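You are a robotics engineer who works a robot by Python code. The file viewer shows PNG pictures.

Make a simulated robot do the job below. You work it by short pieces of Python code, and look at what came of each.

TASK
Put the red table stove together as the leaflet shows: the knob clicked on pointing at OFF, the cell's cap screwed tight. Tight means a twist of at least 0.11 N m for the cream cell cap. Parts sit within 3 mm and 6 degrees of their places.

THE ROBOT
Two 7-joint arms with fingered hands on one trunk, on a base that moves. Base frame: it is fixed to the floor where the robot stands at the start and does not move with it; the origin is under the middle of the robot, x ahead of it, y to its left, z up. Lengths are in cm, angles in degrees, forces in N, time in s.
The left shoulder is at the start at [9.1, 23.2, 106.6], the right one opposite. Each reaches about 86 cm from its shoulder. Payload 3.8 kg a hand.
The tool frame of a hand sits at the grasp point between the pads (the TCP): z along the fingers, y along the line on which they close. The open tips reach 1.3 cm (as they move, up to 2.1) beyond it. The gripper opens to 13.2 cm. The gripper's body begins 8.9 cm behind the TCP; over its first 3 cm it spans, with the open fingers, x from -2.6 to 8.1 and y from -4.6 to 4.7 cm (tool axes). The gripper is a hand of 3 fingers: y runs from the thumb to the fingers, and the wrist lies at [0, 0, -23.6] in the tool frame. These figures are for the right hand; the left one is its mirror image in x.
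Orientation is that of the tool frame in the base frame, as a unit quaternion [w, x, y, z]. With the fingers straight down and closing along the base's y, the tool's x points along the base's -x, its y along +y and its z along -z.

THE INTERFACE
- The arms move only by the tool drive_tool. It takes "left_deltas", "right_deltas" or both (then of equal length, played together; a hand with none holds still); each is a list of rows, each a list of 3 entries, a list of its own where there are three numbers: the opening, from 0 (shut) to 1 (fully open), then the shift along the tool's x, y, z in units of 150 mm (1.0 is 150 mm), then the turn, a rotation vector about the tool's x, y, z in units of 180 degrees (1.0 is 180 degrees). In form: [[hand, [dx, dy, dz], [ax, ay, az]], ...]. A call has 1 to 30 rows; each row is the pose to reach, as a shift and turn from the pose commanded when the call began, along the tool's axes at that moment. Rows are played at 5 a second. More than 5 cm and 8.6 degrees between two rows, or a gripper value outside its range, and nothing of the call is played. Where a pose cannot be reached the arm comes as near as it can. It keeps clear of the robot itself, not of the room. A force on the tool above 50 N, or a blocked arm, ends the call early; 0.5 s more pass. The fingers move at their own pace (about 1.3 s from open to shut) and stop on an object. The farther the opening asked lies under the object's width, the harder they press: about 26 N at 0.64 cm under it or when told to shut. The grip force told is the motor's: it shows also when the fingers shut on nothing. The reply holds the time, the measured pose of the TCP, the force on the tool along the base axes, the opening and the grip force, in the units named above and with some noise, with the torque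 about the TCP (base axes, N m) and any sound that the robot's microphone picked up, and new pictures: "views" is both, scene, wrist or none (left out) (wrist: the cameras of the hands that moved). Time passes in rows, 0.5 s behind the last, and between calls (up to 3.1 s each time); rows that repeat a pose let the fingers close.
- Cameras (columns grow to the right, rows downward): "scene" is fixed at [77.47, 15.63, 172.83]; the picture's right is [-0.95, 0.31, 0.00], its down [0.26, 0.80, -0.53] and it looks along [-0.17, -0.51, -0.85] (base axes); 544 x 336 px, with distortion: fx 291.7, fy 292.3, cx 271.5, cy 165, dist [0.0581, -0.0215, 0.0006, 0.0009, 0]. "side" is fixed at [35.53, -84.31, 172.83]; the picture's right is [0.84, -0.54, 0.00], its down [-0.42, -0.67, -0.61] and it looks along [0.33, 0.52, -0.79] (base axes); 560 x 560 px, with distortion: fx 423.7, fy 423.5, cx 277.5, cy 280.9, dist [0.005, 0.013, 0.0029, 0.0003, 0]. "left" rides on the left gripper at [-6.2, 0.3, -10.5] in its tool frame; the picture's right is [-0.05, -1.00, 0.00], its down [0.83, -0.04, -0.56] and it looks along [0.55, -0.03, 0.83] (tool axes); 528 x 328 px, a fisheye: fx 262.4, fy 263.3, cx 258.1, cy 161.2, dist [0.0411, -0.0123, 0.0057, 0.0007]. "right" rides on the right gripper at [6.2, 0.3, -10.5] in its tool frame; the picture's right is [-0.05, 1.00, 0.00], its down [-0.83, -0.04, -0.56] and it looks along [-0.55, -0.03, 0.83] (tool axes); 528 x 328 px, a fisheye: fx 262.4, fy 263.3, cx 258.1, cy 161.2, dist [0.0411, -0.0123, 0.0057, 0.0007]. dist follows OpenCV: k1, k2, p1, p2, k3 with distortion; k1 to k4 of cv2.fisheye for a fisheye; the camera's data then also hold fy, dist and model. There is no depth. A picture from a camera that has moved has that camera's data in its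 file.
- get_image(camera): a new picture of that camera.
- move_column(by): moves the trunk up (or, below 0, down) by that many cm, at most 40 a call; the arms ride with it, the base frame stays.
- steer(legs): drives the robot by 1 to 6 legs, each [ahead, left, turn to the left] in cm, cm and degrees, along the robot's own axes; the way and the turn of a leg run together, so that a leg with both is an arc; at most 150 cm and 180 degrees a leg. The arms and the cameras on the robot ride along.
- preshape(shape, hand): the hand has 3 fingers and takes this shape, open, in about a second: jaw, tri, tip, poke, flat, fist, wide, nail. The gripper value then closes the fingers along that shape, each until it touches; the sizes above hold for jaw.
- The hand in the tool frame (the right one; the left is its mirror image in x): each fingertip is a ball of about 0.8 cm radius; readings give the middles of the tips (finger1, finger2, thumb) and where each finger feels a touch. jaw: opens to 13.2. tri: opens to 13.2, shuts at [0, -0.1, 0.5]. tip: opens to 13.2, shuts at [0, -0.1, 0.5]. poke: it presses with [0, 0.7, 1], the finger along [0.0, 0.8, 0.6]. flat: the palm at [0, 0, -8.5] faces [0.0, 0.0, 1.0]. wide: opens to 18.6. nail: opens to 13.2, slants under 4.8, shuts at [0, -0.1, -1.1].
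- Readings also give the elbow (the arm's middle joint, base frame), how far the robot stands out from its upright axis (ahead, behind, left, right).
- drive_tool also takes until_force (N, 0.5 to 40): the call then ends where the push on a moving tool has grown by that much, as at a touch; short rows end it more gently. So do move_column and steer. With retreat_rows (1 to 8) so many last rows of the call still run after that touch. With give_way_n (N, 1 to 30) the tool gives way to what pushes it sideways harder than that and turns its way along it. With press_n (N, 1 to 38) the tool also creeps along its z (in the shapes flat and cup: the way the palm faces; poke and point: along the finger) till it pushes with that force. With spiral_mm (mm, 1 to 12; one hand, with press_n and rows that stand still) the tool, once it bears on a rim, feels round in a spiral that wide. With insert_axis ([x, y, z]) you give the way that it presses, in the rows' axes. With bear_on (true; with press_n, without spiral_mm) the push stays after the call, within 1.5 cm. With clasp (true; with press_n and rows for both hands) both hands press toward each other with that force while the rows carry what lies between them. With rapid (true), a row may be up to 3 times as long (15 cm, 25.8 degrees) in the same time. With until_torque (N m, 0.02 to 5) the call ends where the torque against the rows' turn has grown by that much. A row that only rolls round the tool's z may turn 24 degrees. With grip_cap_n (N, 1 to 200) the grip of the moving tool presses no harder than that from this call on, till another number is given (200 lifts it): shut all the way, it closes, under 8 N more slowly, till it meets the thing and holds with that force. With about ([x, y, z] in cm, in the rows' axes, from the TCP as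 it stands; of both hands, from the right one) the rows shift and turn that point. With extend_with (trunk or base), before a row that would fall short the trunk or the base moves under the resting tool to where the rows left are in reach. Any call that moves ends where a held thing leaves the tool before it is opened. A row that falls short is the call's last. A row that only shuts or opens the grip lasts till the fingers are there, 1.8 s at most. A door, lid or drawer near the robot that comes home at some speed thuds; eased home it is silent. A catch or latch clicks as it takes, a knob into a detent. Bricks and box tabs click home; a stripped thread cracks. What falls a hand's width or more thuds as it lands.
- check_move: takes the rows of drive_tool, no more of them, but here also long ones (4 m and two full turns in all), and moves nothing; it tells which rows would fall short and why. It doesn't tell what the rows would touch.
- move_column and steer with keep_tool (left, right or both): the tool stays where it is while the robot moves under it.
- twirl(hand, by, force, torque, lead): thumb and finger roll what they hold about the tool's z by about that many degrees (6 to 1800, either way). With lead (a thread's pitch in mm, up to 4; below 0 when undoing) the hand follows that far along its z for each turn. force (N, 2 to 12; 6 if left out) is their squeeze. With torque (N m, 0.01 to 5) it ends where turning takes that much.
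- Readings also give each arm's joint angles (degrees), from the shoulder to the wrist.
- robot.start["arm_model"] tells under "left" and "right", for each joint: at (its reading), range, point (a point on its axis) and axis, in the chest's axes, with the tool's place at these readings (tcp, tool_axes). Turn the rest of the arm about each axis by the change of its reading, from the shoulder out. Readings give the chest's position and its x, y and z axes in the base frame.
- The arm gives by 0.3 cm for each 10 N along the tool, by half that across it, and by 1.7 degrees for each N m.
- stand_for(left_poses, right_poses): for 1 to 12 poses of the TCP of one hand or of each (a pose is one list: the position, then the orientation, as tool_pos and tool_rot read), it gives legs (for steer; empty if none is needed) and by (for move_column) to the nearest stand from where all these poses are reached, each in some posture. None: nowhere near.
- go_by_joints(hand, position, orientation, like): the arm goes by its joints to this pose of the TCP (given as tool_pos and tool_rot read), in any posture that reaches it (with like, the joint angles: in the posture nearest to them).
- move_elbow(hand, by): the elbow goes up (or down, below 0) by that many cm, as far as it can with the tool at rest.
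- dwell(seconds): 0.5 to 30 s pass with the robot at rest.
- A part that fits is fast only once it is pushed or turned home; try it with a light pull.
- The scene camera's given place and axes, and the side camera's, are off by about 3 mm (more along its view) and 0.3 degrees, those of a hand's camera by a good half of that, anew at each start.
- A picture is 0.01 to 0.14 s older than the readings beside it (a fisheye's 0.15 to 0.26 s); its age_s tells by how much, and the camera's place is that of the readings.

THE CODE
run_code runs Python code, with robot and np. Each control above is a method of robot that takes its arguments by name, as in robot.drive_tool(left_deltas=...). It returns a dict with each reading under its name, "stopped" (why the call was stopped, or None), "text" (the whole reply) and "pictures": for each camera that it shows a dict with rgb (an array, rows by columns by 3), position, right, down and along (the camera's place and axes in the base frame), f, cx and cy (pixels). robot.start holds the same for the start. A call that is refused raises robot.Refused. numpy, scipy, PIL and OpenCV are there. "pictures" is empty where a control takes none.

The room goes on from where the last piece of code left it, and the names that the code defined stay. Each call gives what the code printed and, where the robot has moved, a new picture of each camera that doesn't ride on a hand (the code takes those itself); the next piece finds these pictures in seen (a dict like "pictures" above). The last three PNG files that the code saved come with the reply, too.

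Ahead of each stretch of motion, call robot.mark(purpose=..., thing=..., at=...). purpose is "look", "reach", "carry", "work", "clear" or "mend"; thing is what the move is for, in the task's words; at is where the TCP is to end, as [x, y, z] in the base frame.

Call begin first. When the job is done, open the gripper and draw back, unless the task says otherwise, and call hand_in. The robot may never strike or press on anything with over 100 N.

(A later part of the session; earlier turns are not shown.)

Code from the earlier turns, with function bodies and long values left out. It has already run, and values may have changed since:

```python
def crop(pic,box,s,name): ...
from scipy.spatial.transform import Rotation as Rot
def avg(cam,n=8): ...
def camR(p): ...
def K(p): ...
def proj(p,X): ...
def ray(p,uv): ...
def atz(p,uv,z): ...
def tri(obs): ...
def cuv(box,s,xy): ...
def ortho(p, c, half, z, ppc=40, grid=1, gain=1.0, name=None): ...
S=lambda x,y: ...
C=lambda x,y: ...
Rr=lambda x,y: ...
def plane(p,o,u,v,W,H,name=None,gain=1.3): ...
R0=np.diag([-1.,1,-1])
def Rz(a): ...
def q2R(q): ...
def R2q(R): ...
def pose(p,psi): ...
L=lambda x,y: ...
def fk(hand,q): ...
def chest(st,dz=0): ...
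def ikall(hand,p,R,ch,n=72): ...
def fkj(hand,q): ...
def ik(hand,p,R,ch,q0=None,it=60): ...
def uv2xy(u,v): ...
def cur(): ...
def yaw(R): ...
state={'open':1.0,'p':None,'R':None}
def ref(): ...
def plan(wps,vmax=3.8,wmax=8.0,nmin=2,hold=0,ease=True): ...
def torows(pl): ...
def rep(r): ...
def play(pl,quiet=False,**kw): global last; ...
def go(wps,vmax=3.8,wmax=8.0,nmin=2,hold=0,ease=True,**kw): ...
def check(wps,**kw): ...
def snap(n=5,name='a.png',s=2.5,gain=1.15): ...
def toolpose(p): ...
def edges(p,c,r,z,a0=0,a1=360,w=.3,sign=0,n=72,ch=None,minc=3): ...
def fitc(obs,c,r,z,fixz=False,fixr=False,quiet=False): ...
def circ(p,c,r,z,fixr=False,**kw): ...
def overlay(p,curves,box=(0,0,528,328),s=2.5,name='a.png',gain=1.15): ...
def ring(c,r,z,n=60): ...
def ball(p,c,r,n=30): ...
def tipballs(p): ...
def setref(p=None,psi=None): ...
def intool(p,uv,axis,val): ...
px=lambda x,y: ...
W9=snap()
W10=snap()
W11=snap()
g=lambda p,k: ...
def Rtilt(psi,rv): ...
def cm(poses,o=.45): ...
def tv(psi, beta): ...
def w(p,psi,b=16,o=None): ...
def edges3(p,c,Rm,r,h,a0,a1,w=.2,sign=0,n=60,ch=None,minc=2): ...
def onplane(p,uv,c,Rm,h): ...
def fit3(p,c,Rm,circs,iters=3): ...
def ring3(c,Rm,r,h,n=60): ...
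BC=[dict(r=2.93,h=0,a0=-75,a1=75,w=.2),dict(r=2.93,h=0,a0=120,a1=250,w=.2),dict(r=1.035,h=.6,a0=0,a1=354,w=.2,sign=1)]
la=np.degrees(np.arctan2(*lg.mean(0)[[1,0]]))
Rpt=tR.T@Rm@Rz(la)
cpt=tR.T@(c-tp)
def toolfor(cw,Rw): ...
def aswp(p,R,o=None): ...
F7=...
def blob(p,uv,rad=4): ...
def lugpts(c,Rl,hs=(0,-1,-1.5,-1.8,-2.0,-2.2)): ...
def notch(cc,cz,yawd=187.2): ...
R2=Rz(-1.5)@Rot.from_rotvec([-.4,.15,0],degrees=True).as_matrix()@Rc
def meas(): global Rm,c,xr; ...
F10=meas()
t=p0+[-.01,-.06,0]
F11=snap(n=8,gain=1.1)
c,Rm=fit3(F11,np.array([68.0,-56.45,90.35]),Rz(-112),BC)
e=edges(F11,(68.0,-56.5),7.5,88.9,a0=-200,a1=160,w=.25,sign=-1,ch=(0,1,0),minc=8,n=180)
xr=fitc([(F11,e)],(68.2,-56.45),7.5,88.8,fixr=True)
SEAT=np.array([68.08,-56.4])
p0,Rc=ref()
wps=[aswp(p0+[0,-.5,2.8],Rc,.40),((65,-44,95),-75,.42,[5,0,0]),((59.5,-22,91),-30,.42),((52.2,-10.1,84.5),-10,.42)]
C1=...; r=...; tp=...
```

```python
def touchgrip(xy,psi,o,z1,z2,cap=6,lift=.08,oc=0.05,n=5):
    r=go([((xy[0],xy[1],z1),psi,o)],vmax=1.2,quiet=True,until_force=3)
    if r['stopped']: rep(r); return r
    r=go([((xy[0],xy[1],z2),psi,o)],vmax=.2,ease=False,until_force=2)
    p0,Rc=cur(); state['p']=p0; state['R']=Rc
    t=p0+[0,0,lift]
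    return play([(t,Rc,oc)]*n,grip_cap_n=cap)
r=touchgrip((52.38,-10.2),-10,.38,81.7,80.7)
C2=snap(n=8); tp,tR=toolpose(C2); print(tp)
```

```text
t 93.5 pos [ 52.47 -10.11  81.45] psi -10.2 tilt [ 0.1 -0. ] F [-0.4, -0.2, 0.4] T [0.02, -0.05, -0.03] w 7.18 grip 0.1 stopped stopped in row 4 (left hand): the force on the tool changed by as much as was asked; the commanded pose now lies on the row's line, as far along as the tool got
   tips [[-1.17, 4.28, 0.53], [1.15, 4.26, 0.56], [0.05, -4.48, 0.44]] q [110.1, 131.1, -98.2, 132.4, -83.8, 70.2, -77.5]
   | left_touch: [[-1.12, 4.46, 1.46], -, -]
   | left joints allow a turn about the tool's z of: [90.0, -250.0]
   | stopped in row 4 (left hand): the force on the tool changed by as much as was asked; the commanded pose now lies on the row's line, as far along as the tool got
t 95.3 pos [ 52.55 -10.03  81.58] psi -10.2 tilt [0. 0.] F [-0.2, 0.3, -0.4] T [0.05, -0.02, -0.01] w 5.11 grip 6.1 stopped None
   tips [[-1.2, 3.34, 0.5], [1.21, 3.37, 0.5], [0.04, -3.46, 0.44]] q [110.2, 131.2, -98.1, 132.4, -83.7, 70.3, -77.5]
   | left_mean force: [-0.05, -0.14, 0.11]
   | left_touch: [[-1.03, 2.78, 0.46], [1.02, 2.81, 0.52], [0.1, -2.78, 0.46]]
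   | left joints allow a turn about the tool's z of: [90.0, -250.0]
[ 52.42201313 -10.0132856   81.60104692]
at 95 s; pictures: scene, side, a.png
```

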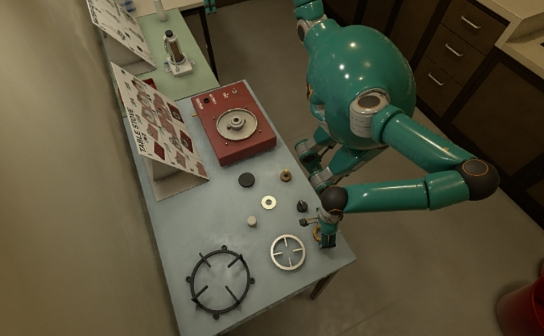

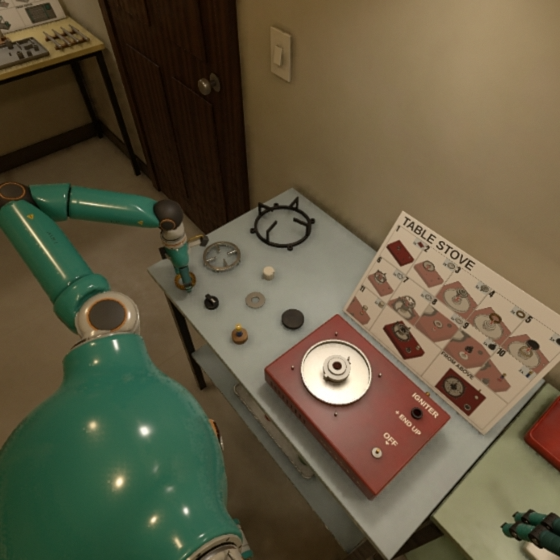

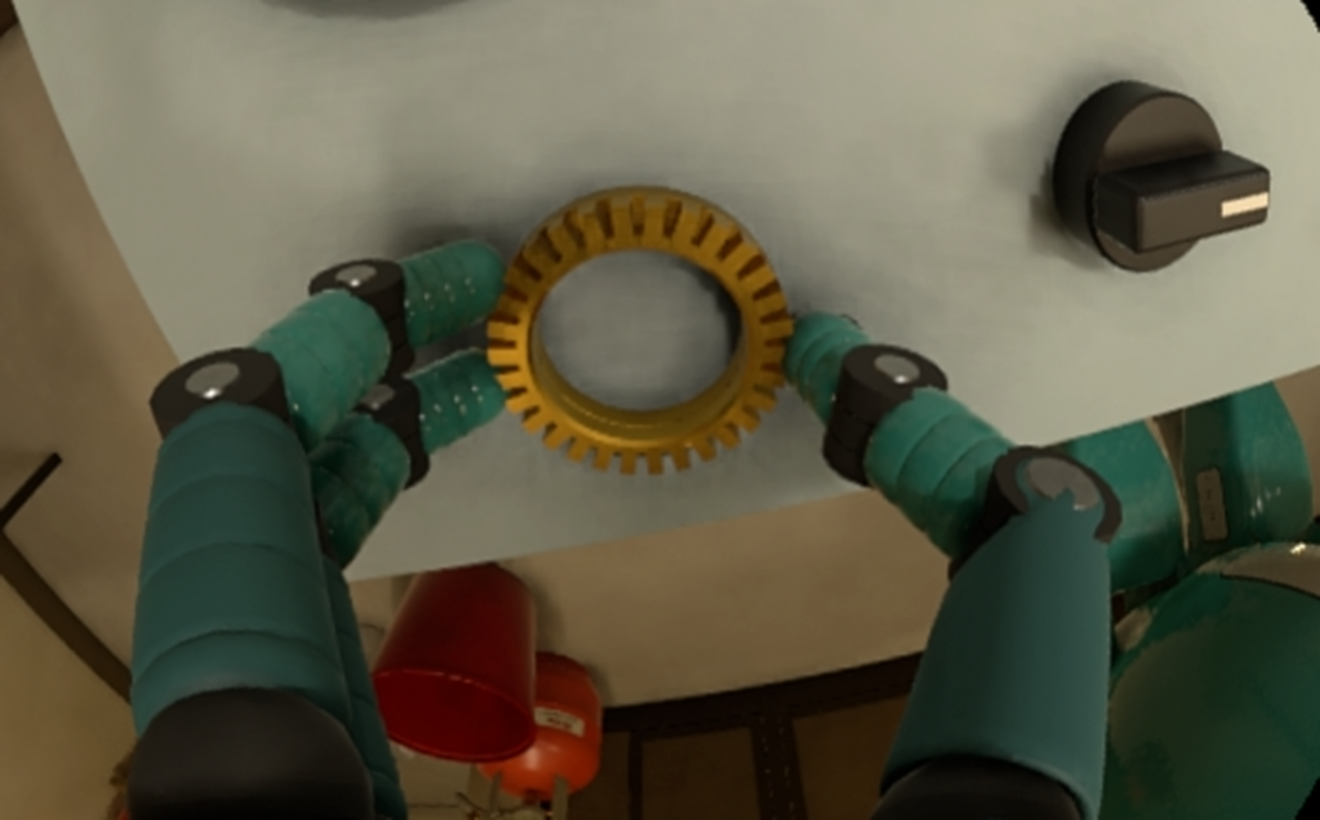

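```python
e1=edges(C1,(52.42,-10.08),2.12,81.0,a0=-80,a1=70,w=.2,sign=1,ch=(1,0,-1)); e2=edges(C2,(52.45,-10.05),2.1,81.2,a0=-80,a1=70,w=.25,sign=1,ch=(1,0,-1))
fitc([(C1,e1),(C2,e2)],(52.4,-10.05),2.1,81.1)
ortho(C2,(52.4,-10.05),4.5,81.2,100,1,1.3,'b.png');
print(toolpose(C1)[0],toolpose(C2)[0])
```

```text
circle [ 52.699 -10.033   2.042  81.64 ] n 144 mad 0.052
[52.26634604 -9.97621258 84.71324021] [ 52.42201313 -10.0132856   81.60104692]
at 95 s; pictures: b.png
```

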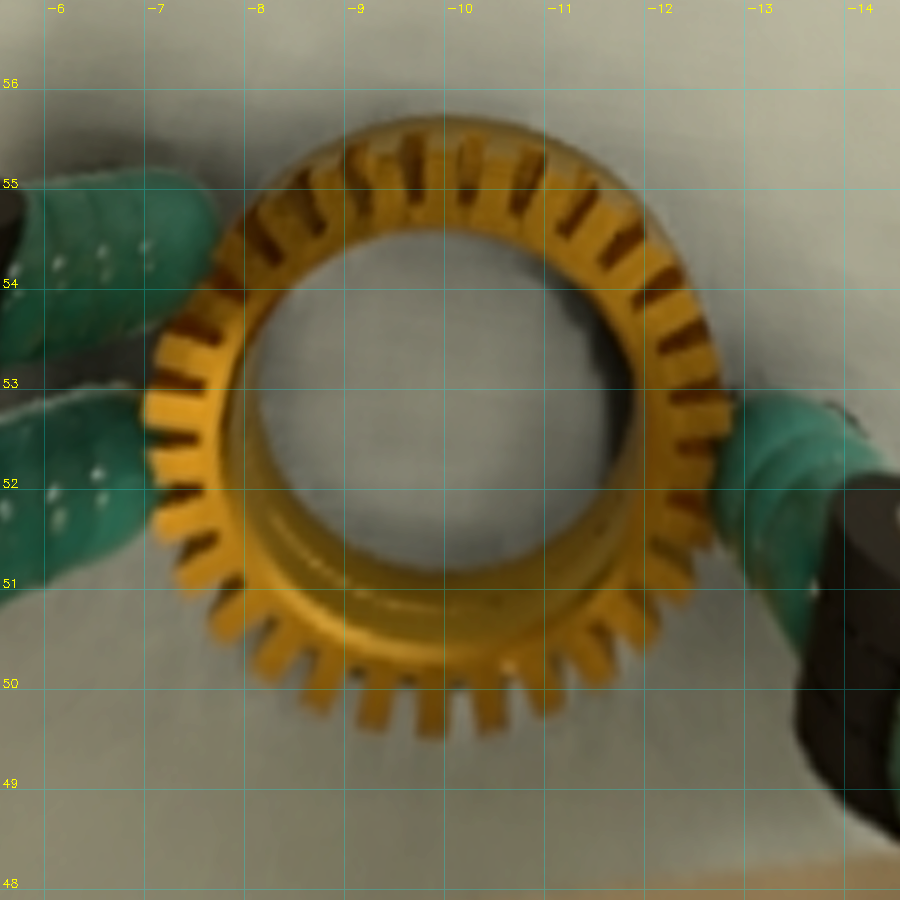

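```python
robot.mark(purpose='carry',thing='brass crown',at=[68.1,-56.4,91.7])
p0,Rc=ref()
r=go([(p0+[.3,0,1.8],-10,None)],vmax=.6,quiet=True); rep(r)
if not r['stopped'] and r['left_finger_force']>3:
    r=go([((59,-16,87.5),-8,None),((65,-36,93),-2,None),((67.6,-51,94),5,None),((68.05,-56.45,93.2),7,None)],vmax=3,hold=2)
C3=snap(n=8); tp,tR=toolpose(C3); print(tp)
```

```text
t 96.8 pos [ 52.79 -10.09  83.38] psi -9.9 tilt [-0.  -0.1] F [0.4, -0.6, -1.0] T [0.02, 0.02, 0.0] w 5.11 grip 5.9 stopped None
   tips [[-1.2, 3.34, 0.5], [1.21, 3.37, 0.5], [0.04, -3.46, 0.44]] q [110.9, 131.8, -94.9, 131.7, -81.1, 73.6, -77.8]
   | left_touch: [[-0.99, 2.7, 0.42], [0.98, 2.79, 0.56], [0.18, -2.78, 0.4]]
   | left joints allow a turn about the tool's z of: [90.0, -250.0]
t 101.2 pos [ 68.26 -56.2   93.17] psi 6.9 tilt [-0.2  0.1] F [0.5, -0.2, -0.8] T [0.01, 0.0, 0.05] w 5.12 grip 5.5 stopped None
   tips [[-1.2, 3.34, 0.5], [1.21, 3.37, 0.5], [0.04, -3.46, 0.44]] q [133.8, 44.0, -81.3, 98.3, -71.1, 88.1, -0.5]
   | left_mean force: [0.0, -0.01, -1.52]
   | left_touch: [[-0.99, 2.68, 0.55], [0.92, 2.76, 0.57], [0.11, -2.84, 0.44]]
   | left joints allow a turn about the tool's z of: [170.0, -190.0]
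[ 68.24832416 -56.42710787  93.06772857]
at 101 s; pictures: scene, side, a.png
```

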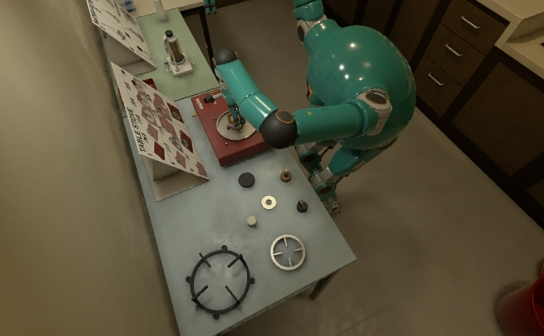

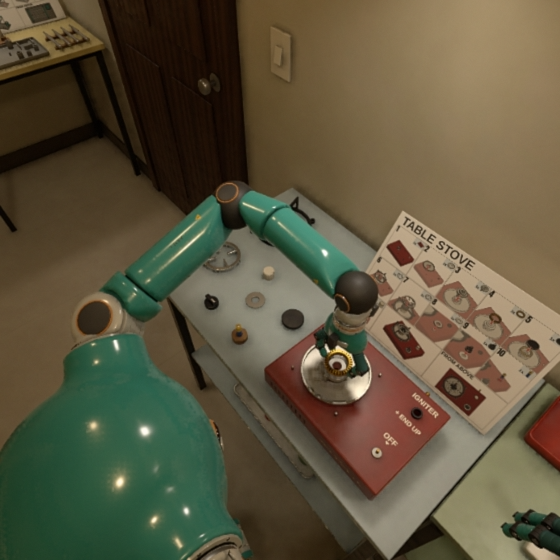

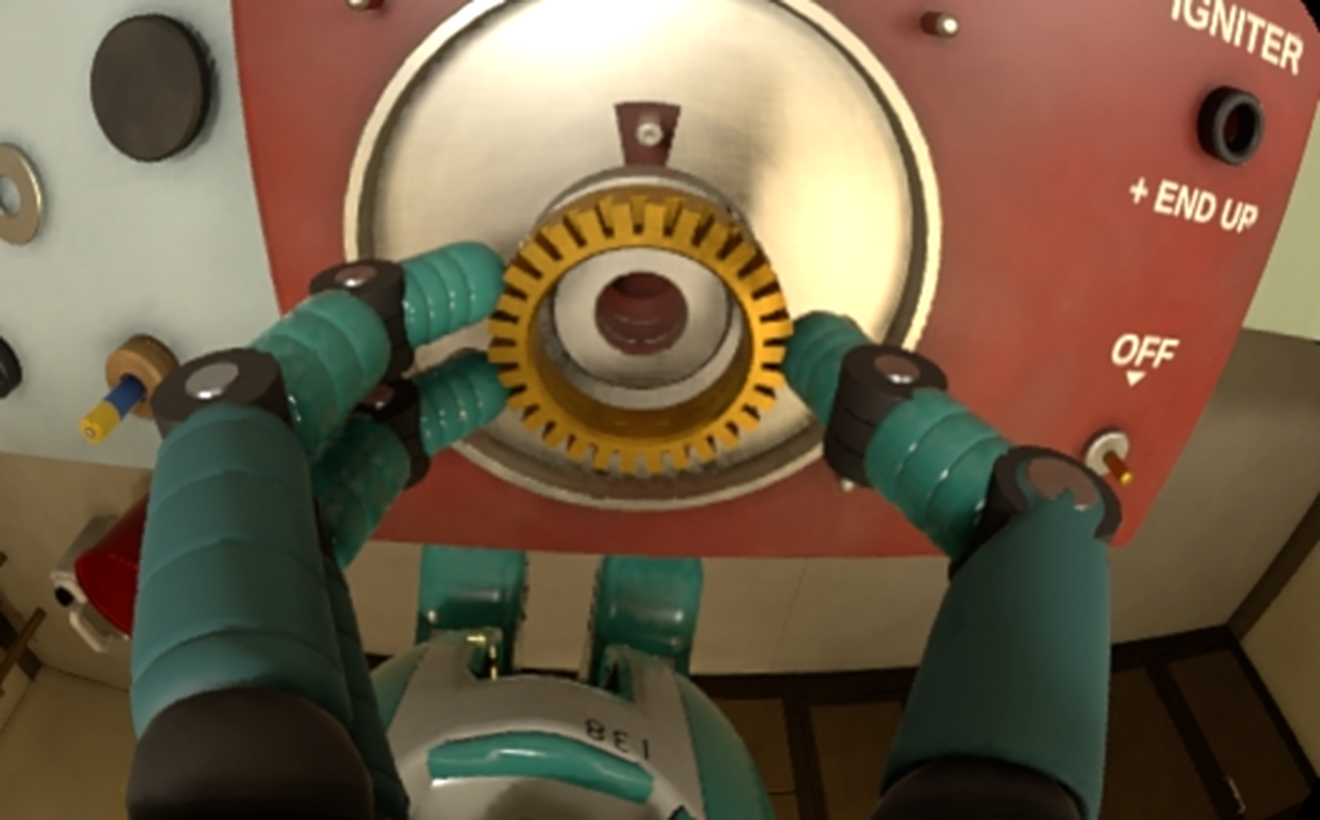

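```python
xh,e=circ(C3,SEAT,1.035,90.75,sign=1,w=.4); xh2,e=circ(C3,xh[:2],1.035,90.75,sign=1,w=.15,fixr=True)
e=edges(C3,tp[:2],2.05,tp[2]-1.6,a0=110,a1=260,w=.35,sign=1,ch=(1,0,-1)); fitc([(C3,e)],tp[:2],2.05,tp[2]-1.6,fixz=True)
e=edges(C3,tp[:2],2.05,tp[2]-.35,a0=-60,a1=70,w=.35,sign=1,ch=(1,0,-1)); fitc([(C3,e)],tp[:2],2.05,tp[2]-.35,fixz=True)
ortho(C3,SEAT,4,tp[2]-1.6,110,1,1.1,'a.png'); ortho(C3,SEAT,4,90.75,110,1,1.1,'b.png');
e=edges(C3,SEAT,7.5,88.9,a0=-200,a1=160,w=.25,sign=-1,ch=(0,1,0),minc=8,n=180); xr=fitc([(C3,e)],SEAT,7.5,88.8,fixr=True)
```

```text
circle [ 68.183 -56.359   1.014  90.75 ] n 72 mad 0.008
circle [ 68.054 -56.379   1.035  90.487] n 72 mad 0.005
circle [ 68.283 -56.379   2.111  91.468] n 67 mad 0.005
circle [ 68.375 -56.31    2.111  92.718] n 72 mad 0.007
circle [ 68.214 -56.376   7.5    88.89 ] n 115 mad 0.006
at 101 s; pictures: a.png, b.png
```

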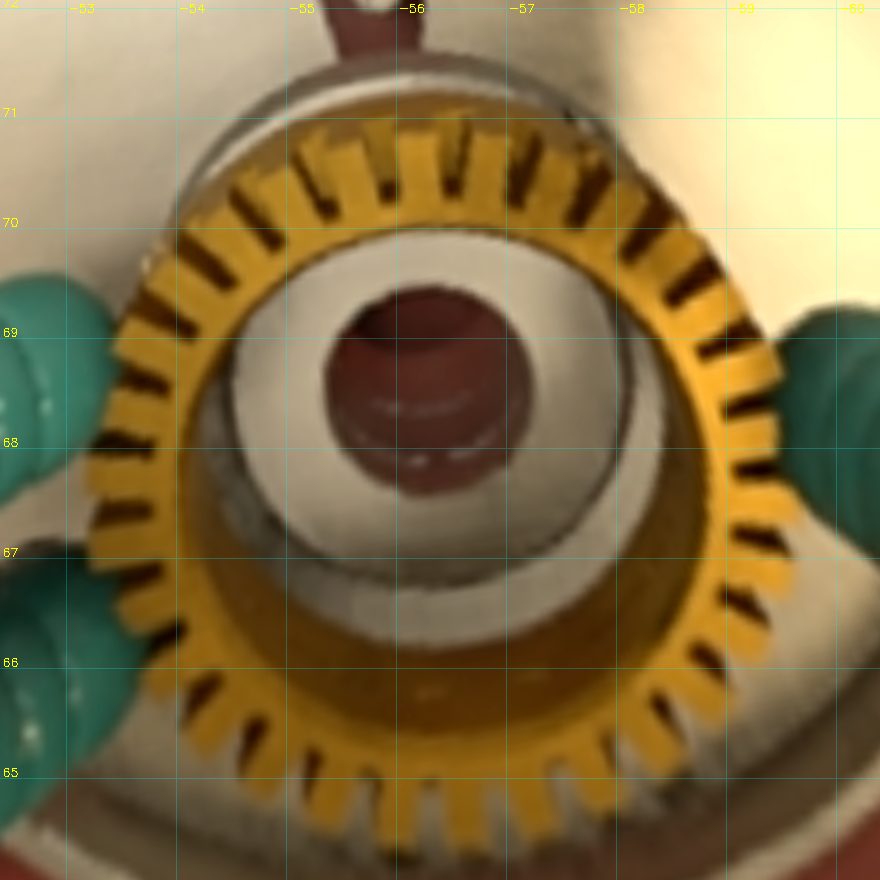

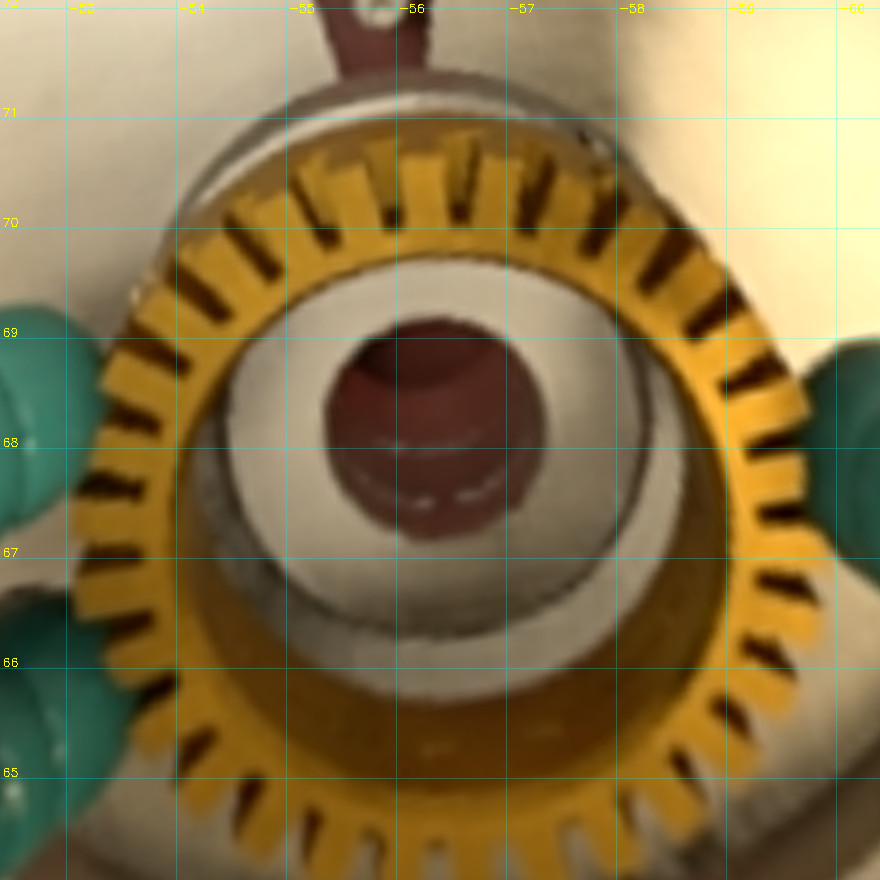

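```python
p0,Rc=ref(); t=p0+[-.09,.01,0]
r=go([(t+[0,0,-.5],7,None),(t+[0,0,-2.0],7,None)],vmax=.2,ease=False,until_force=3)
C4=snap(n=8); tp,tR=toolpose(C4); print(tp)
xh2,e=circ(C4,SEAT,1.02,90.7,sign=1,w=.3,fixr=True)
e=edges(C4,SEAT,7.5,88.9,a0=-200,a1=160,w=.25,sign=-1,ch=(0,1,0),minc=8,n=180); xr=fitc([(C4,e)],SEAT,7.5,88.8,fixr=True)
```

```text
t 103.7 pos [ 67.92 -56.42  91.98] psi 7.0 tilt [0.2 0. ] F [0.0, -0.6, -0.5] T [0.0, 0.0, 0.0] w 5.12 grip 6.1 stopped stopped in row 10 (left hand): the force on the tool changed by as much as was asked; the commanded pose now lies on the row's line, as far along as the tool got
   tips [[-1.24, 3.3, 0.45], [1.21, 3.37, 0.5], [0.04, -3.46, 0.44]] q [132.8, 43.7, -81.9, 99.4, -72.4, 87.2, 0.4]
   | left_touch: [[-1.0, 2.68, 0.52], [1.05, 2.75, 0.55], [0.07, -2.97, 0.41]]
   | left joints allow a turn about the tool's z of: [170.0, -200.0]
   | stopped in row 10 (left hand): the force on the tool changed by as much as was asked; the commanded pose now lies on the row's line, as far along as the tool got
[ 67.98391963 -56.36995631  91.80483425]
circle [ 68.085 -56.326   1.02   90.73 ] n 72 mad 0.005
circle [ 68.108 -56.372   7.5    88.921] n 113 mad 0.006
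at 104 s; pictures: scene, side, a.png
```

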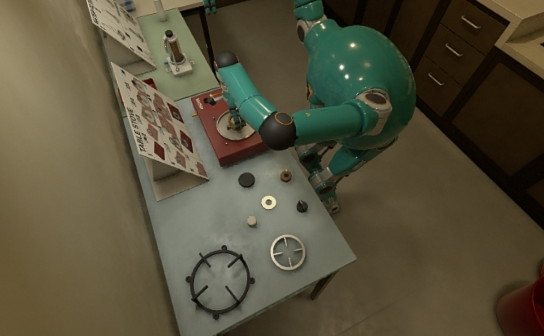

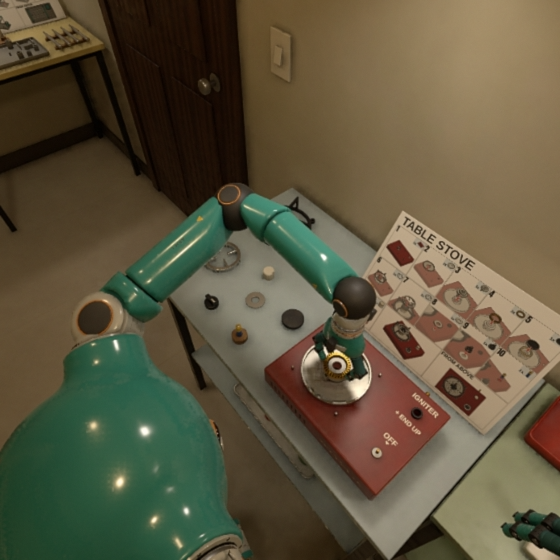

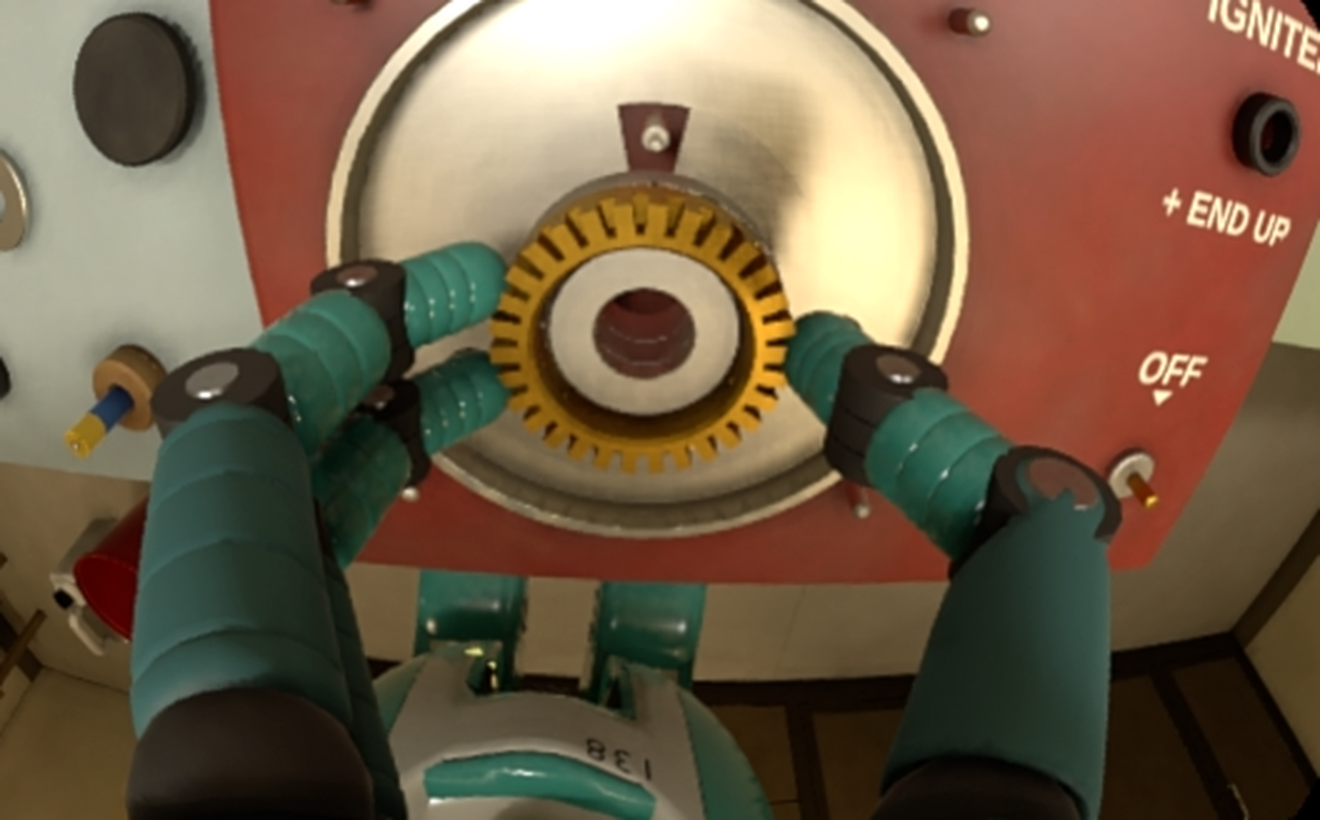

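```python
robot.mark(purpose='clear',thing='brass crown',at=[68,-56.4,94])
p0,Rc=cur(); state['p']=p0; state['R']=Rz(7)@R0
r=play([(p0,state['R'],.40)],quiet=True)
robot.mark(purpose='reach',thing='black burner cap',at=[70.2,-36.4,81.4])
r=go([(p0+[0,.3,2.6],8,.41),((69.6,-44,94),28,.41),((70.2,-36.6,90.5),40,.41),((70.2,-36.4,84.5),40,.41)],vmax=3.2,hold=2)
D1=snap(n=8); tp,tR=toolpose(D1); print(tp)
ortho(D1,(70.2,-36.4),5,81.1,90,1,1.6,'b.png');
crop(g(F7,1.5),(0,60,200,328),5,'c.png')
```

```text
t 107.8 pos [ 70.44 -36.51  84.12] psi 40.1 tilt [-0.1 -0.1] F [-0.1, 0.0, -0.1] T [-0.02, -0.01, -0.01] w 7.63 grip 0.1 stopped None
   tips [[-1.26, 4.51, 0.47], [1.15, 4.66, 0.55], [-0.02, -4.74, 0.4]] q [119.8, 73.7, -87.6, 113.5, -80.9, 79.4, 14.6]
   | left_mean force: [0.07, 0.3, -0.63]
   | left joints allow a turn about the tool's z of: [180.0, -160.0]
[ 70.15429949 -36.4798588   84.18853832]
at 108 s; pictures: scene, side, a.png, b.png, c.png
```

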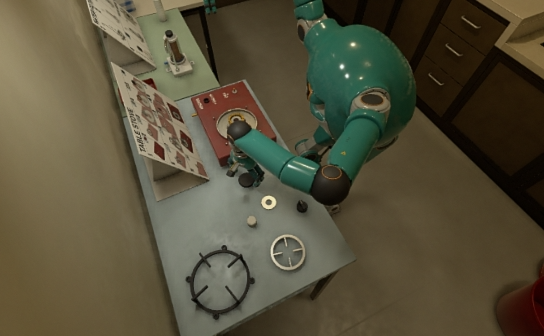

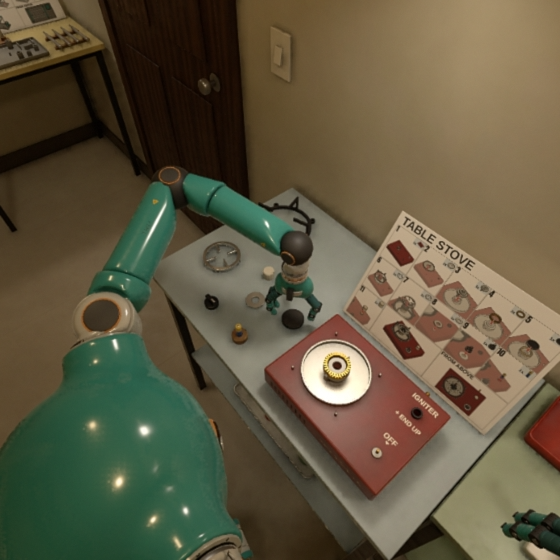

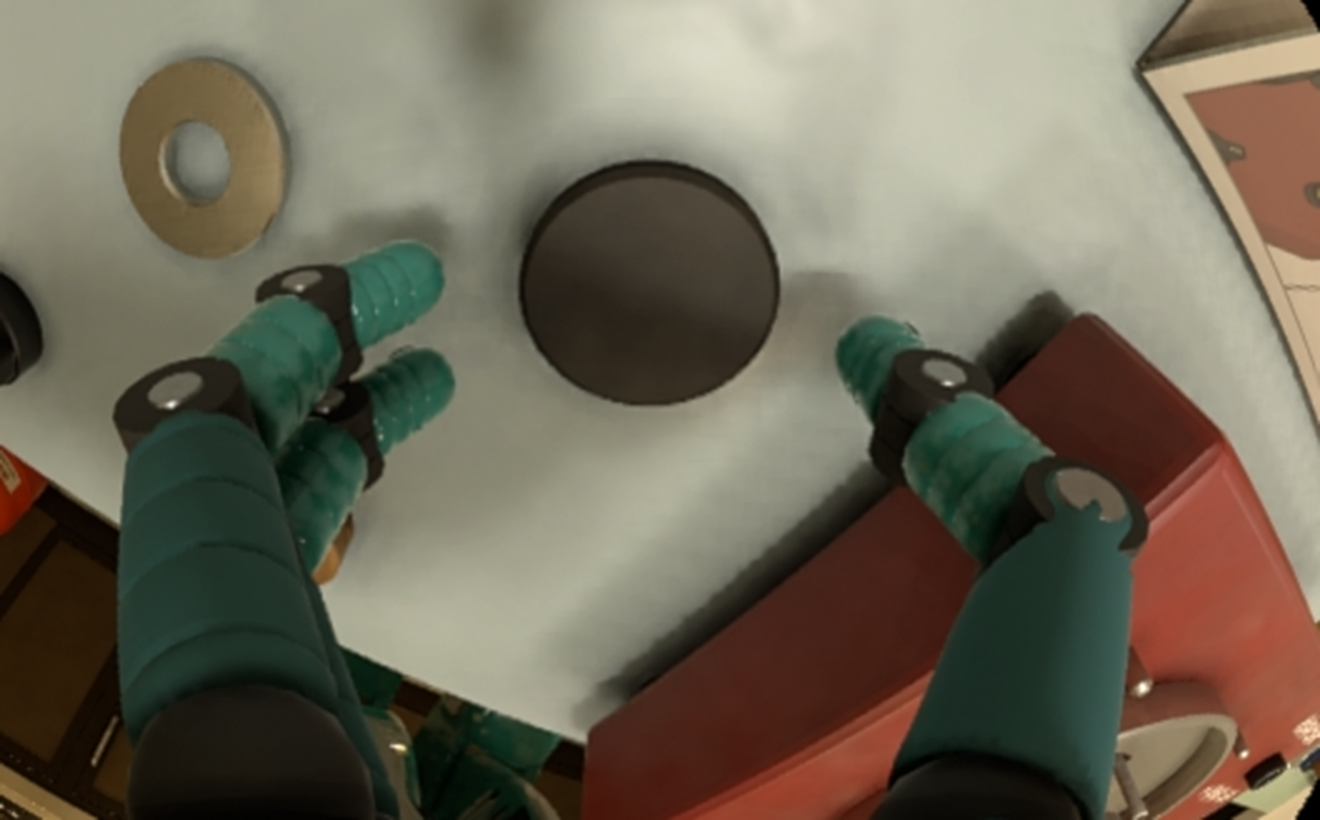

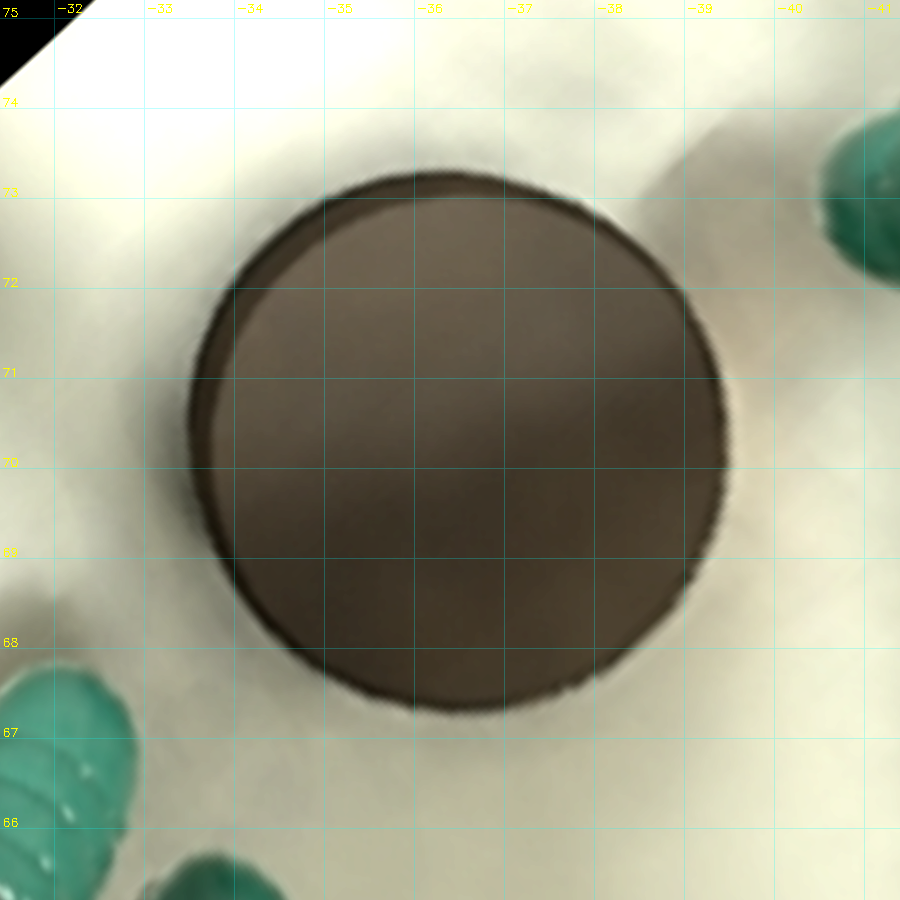

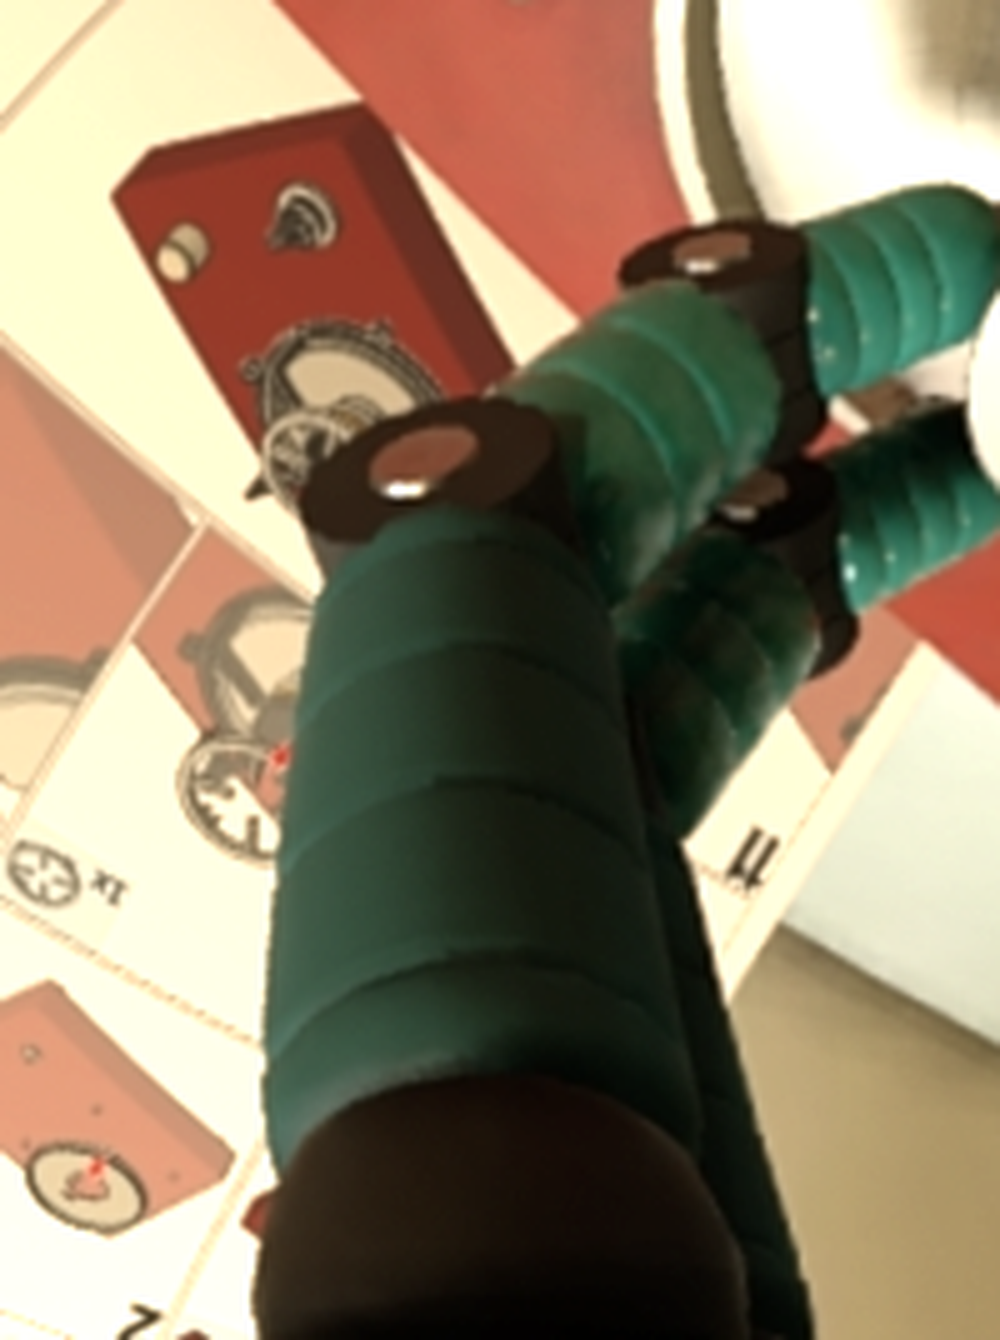

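```python
obs=[]
for W in (D1,W9,W10,W11,C3,C4):
    d=np.array([70.2,-36.5])-W['position'][:2]; a=np.degrees(np.arctan2(d[1],d[0]))
    e=edges(W,(70.2,-36.55),2.9,81.15,a0=a-70,a1=a+70,w=.5,sign=1); obs.append((W,e)); fitc([(W,e)],(70.2,-36.5),2.9,81.15,fixz=True)
x=fitc(obs[:4],(70.2,-36.5),2.9,81.15)
overlay(W10,[ring(x[:2],x[2],x[3]),ring(x[:2],x[2],80.0)],(0,0,140,140),7,'a.png',gain=1.8);
overlay(F10,[ring(x[:2],x[2],x[3]),ring(x[:2],x[2],80.0)],(265,180,325,220),16,'b.png',gain=1.8);
```

```text
circle [ 70.273 -36.502   2.972  81.15 ] n 72 mad 0.008
circle [ 70.471 -36.378   2.978  81.15 ] n 72 mad 0.007
circle [ 70.561 -36.373   2.948  81.15 ] n 72 mad 0.009
circle [ 70.578 -36.454   2.976  81.15 ] n 71 mad 0.007
circle [ 70.559 -36.499   2.944  81.15 ] n 72 mad 0.008
circle [ 70.449 -36.411   2.953  81.15 ] n 72 mad 0.008
circle [ 70.421 -36.496   2.984  81.269] n 287 mad 0.033
at 108 s; pictures: a.png, b.png
```

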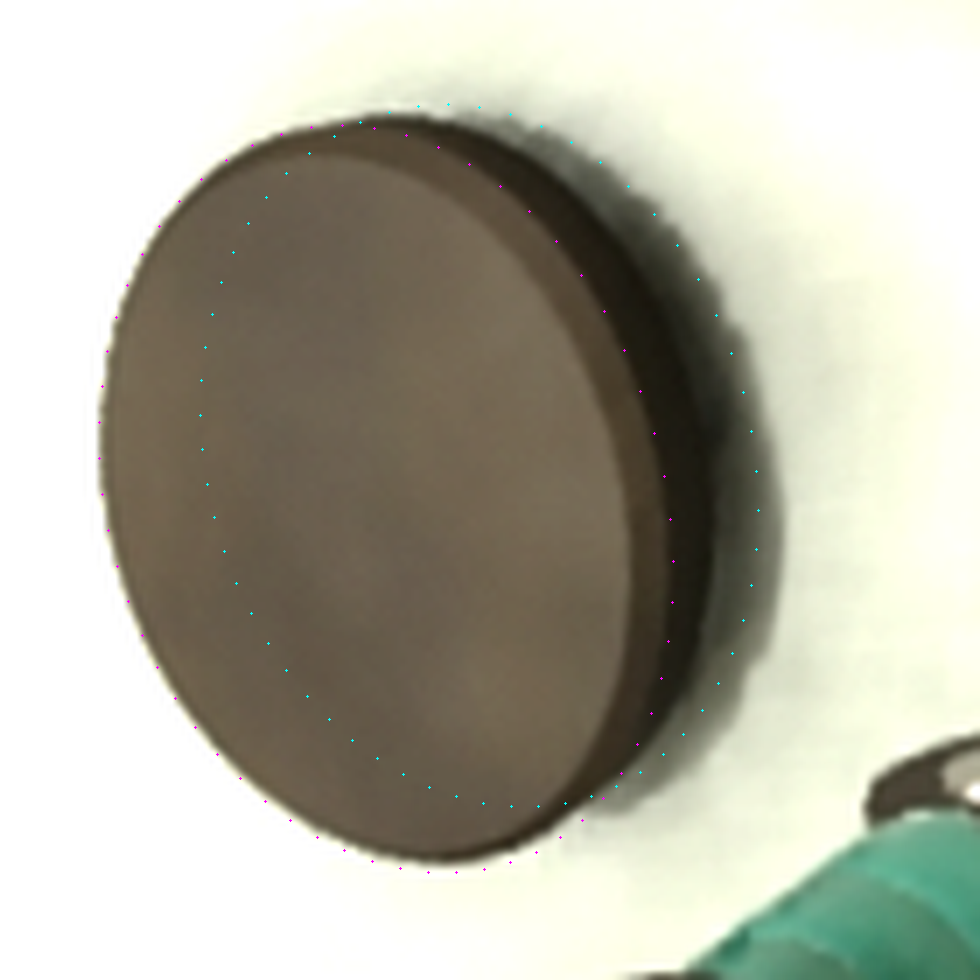

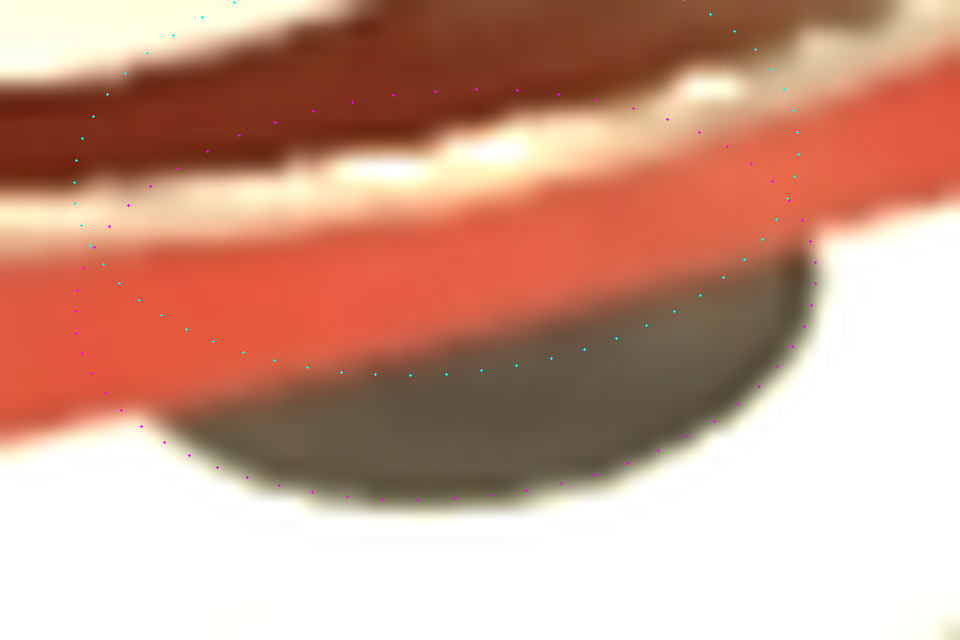

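```python
r=touchgrip((70.35,-36.4),40,.385,82.1,81.0,lift=.03)
D2=snap(n=8); tp,tR=toolpose(D2); print(tp)
e=edges(D2,tp[:2],2.95,81.25,a0=150,a1=290,w=.4,sign=1); xk=fitc([(D2,e)],tp[:2],2.96,81.25,fixr=True); print(tR.T@(np.r_[xk[:2],xk[3]]-tp))
```

```text
t 110.8 pos [ 70.58 -36.26  81.44] psi 40.0 tilt [-0.1 -0.1] F [-0.1, -0.4, 0.6] T [0.0, -0.03, 0.03] w 7.25 grip 0.0 stopped stopped in row 4 (left hand): the force on the tool changed by as much as was asked; the commanded pose now lies on the row's line, as far along as the tool got
   tips [[-1.21, 4.4, 0.5], [1.13, 4.43, 0.49], [-0.04, -4.53, 0.43]] q [116.8, 72.7, -88.5, 113.2, -83.8, 77.0, 14.9]
   | left joints allow a turn about the tool's z of: [180.0, -160.0]
   | stopped in row 4 (left hand): the force on the tool changed by as much as was asked; the commanded pose now lies on the row's line, as far along as the tool got
t 112.5 pos [ 70.58 -36.24  81.43] psi 40.0 tilt [-0.1 -0.1] F [0.3, 0.3, 0.8] T [0.02, 0.02, 0.0] w 5.17 grip 5.7 stopped None
   tips [[-1.26, 3.33, 0.51], [1.23, 3.46, 0.53], [-0.02, -3.54, 0.41]] q [116.8, 72.7, -88.6, 113.2, -83.8, 77.0, 14.9]
   | left_mean force: [0.32, 0.23, 0.19]
   | left_touch: [[-0.97, 2.87, 0.71], [1.03, 3.01, 0.7], [-0.08, -2.82, 0.37]]
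   | left joints allow a turn about the tool's z of: [180.0, -160.0]
[ 70.40011889 -36.19031962  81.56082838]
circle [ 70.256 -36.098   2.96   81.34 ] n 72 mad 0.006
[0.0518058  0.16333233 0.2209223 ]
at 113 s; pictures: scene, side, a.png
```

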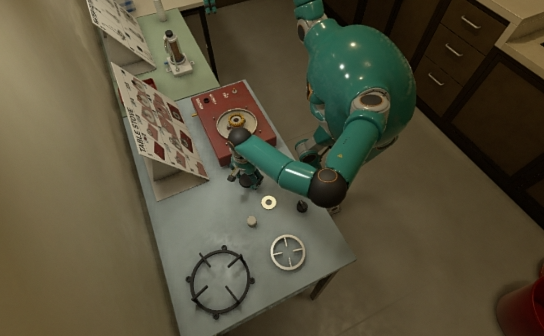

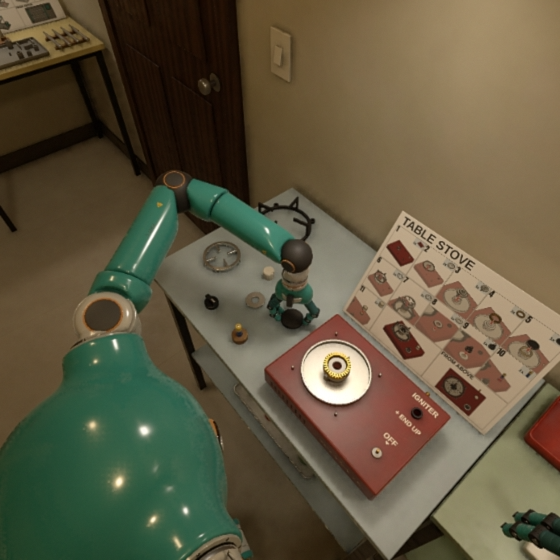

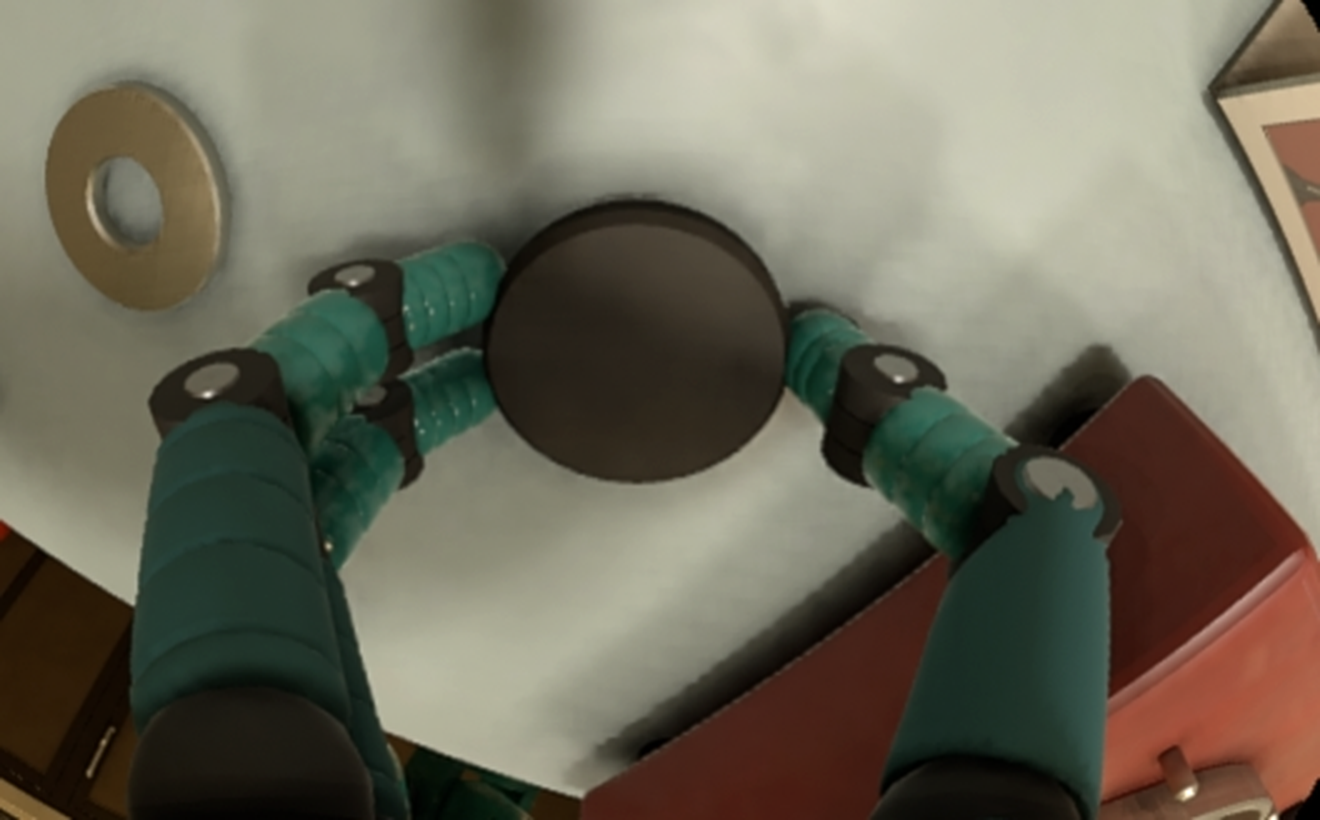

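```python
robot.mark(purpose='carry',thing='black burner cap',at=[68.1,-56.4,92.3])
p0,Rc=ref()
r=go([(p0+[0,0,1.6],40,None)],vmax=.6,quiet=True); rep(r)
if not r['stopped'] and r['left_finger_force']>3:
    r=go([((70.4,-36.6,89),40,None),((69.6,-43,94.3),36,None),((68.6,-52,94.8),30,None),((68.05,-56.5,93.9),28,None)],vmax=2.8,hold=2)
D3=snap(n=8); tp,tR=toolpose(D3); print(tp)
e=edges(D3,tp[:2],2.95,tp[2]-.22,a0=140,a1=280,w=.3,sign=1); xk=fitc([(D3,e)],tp[:2],2.96,tp[2]-.22,fixr=True); print(tR.T@(np.r_[xk[:2],xk[3]]-tp))
e=edges(D3,SEAT,7.5,88.9,a0=-200,a1=160,w=.3,sign=-1,ch=(0,1,0),minc=8,n=180); xr=fitc([(D3,e)],SEAT,7.5,88.8,fixr=True)
```

```text
t 113.8 pos [ 70.33 -36.44  83.08] psi 39.9 tilt [0.1 0.4] F [0.4, 0.4, -0.9] T [-0.01, 0.02, -0.02] w 5.17 grip 5.6 stopped None
   tips [[-1.26, 3.33, 0.51], [1.23, 3.46, 0.53], [-0.02, -3.54, 0.41]] q [118.2, 73.1, -87.5, 112.9, -81.8, 79.0, 14.4]
   | left_touch: [[-0.95, 2.79, 0.45], [0.88, 3.09, 0.54], [-0.02, -2.78, 0.4]]
   | left joints allow a turn about the tool's z of: [180.0, -160.0]
t 116.9 pos [ 67.79 -56.84  93.94] psi 27.9 tilt [0.1 0. ] F [0.1, 0.5, -0.5] T [0.0, -0.02, -0.01] w 5.17 grip 5.6 stopped None
   tips [[-1.26, 3.33, 0.51], [1.23, 3.46, 0.53], [-0.02, -3.54, 0.41]] q [134.2, 43.4, -80.6, 98.0, -70.7, 89.0, 21.3]
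   | left_mean force: [0.01, 0.01, -1.18]
   | left_touch: [[-0.87, 2.82, 0.5], [0.89, 2.85, 0.47], [-0.04, -2.82, 0.38]]
   | left joints allow a turn about the tool's z of: [190.0, -170.0]
[ 67.78028451 -56.73761366  93.91985369]
circle [ 68.57  -56.189   2.96   94.791] n 64 mad 0.029
[-0.95507143  0.11618693 -0.87071715]
circle [ 68.034 -56.298   7.5    89.02 ] n 111 mad 0.008
at 117 s; pictures: scene, side, a.png
```

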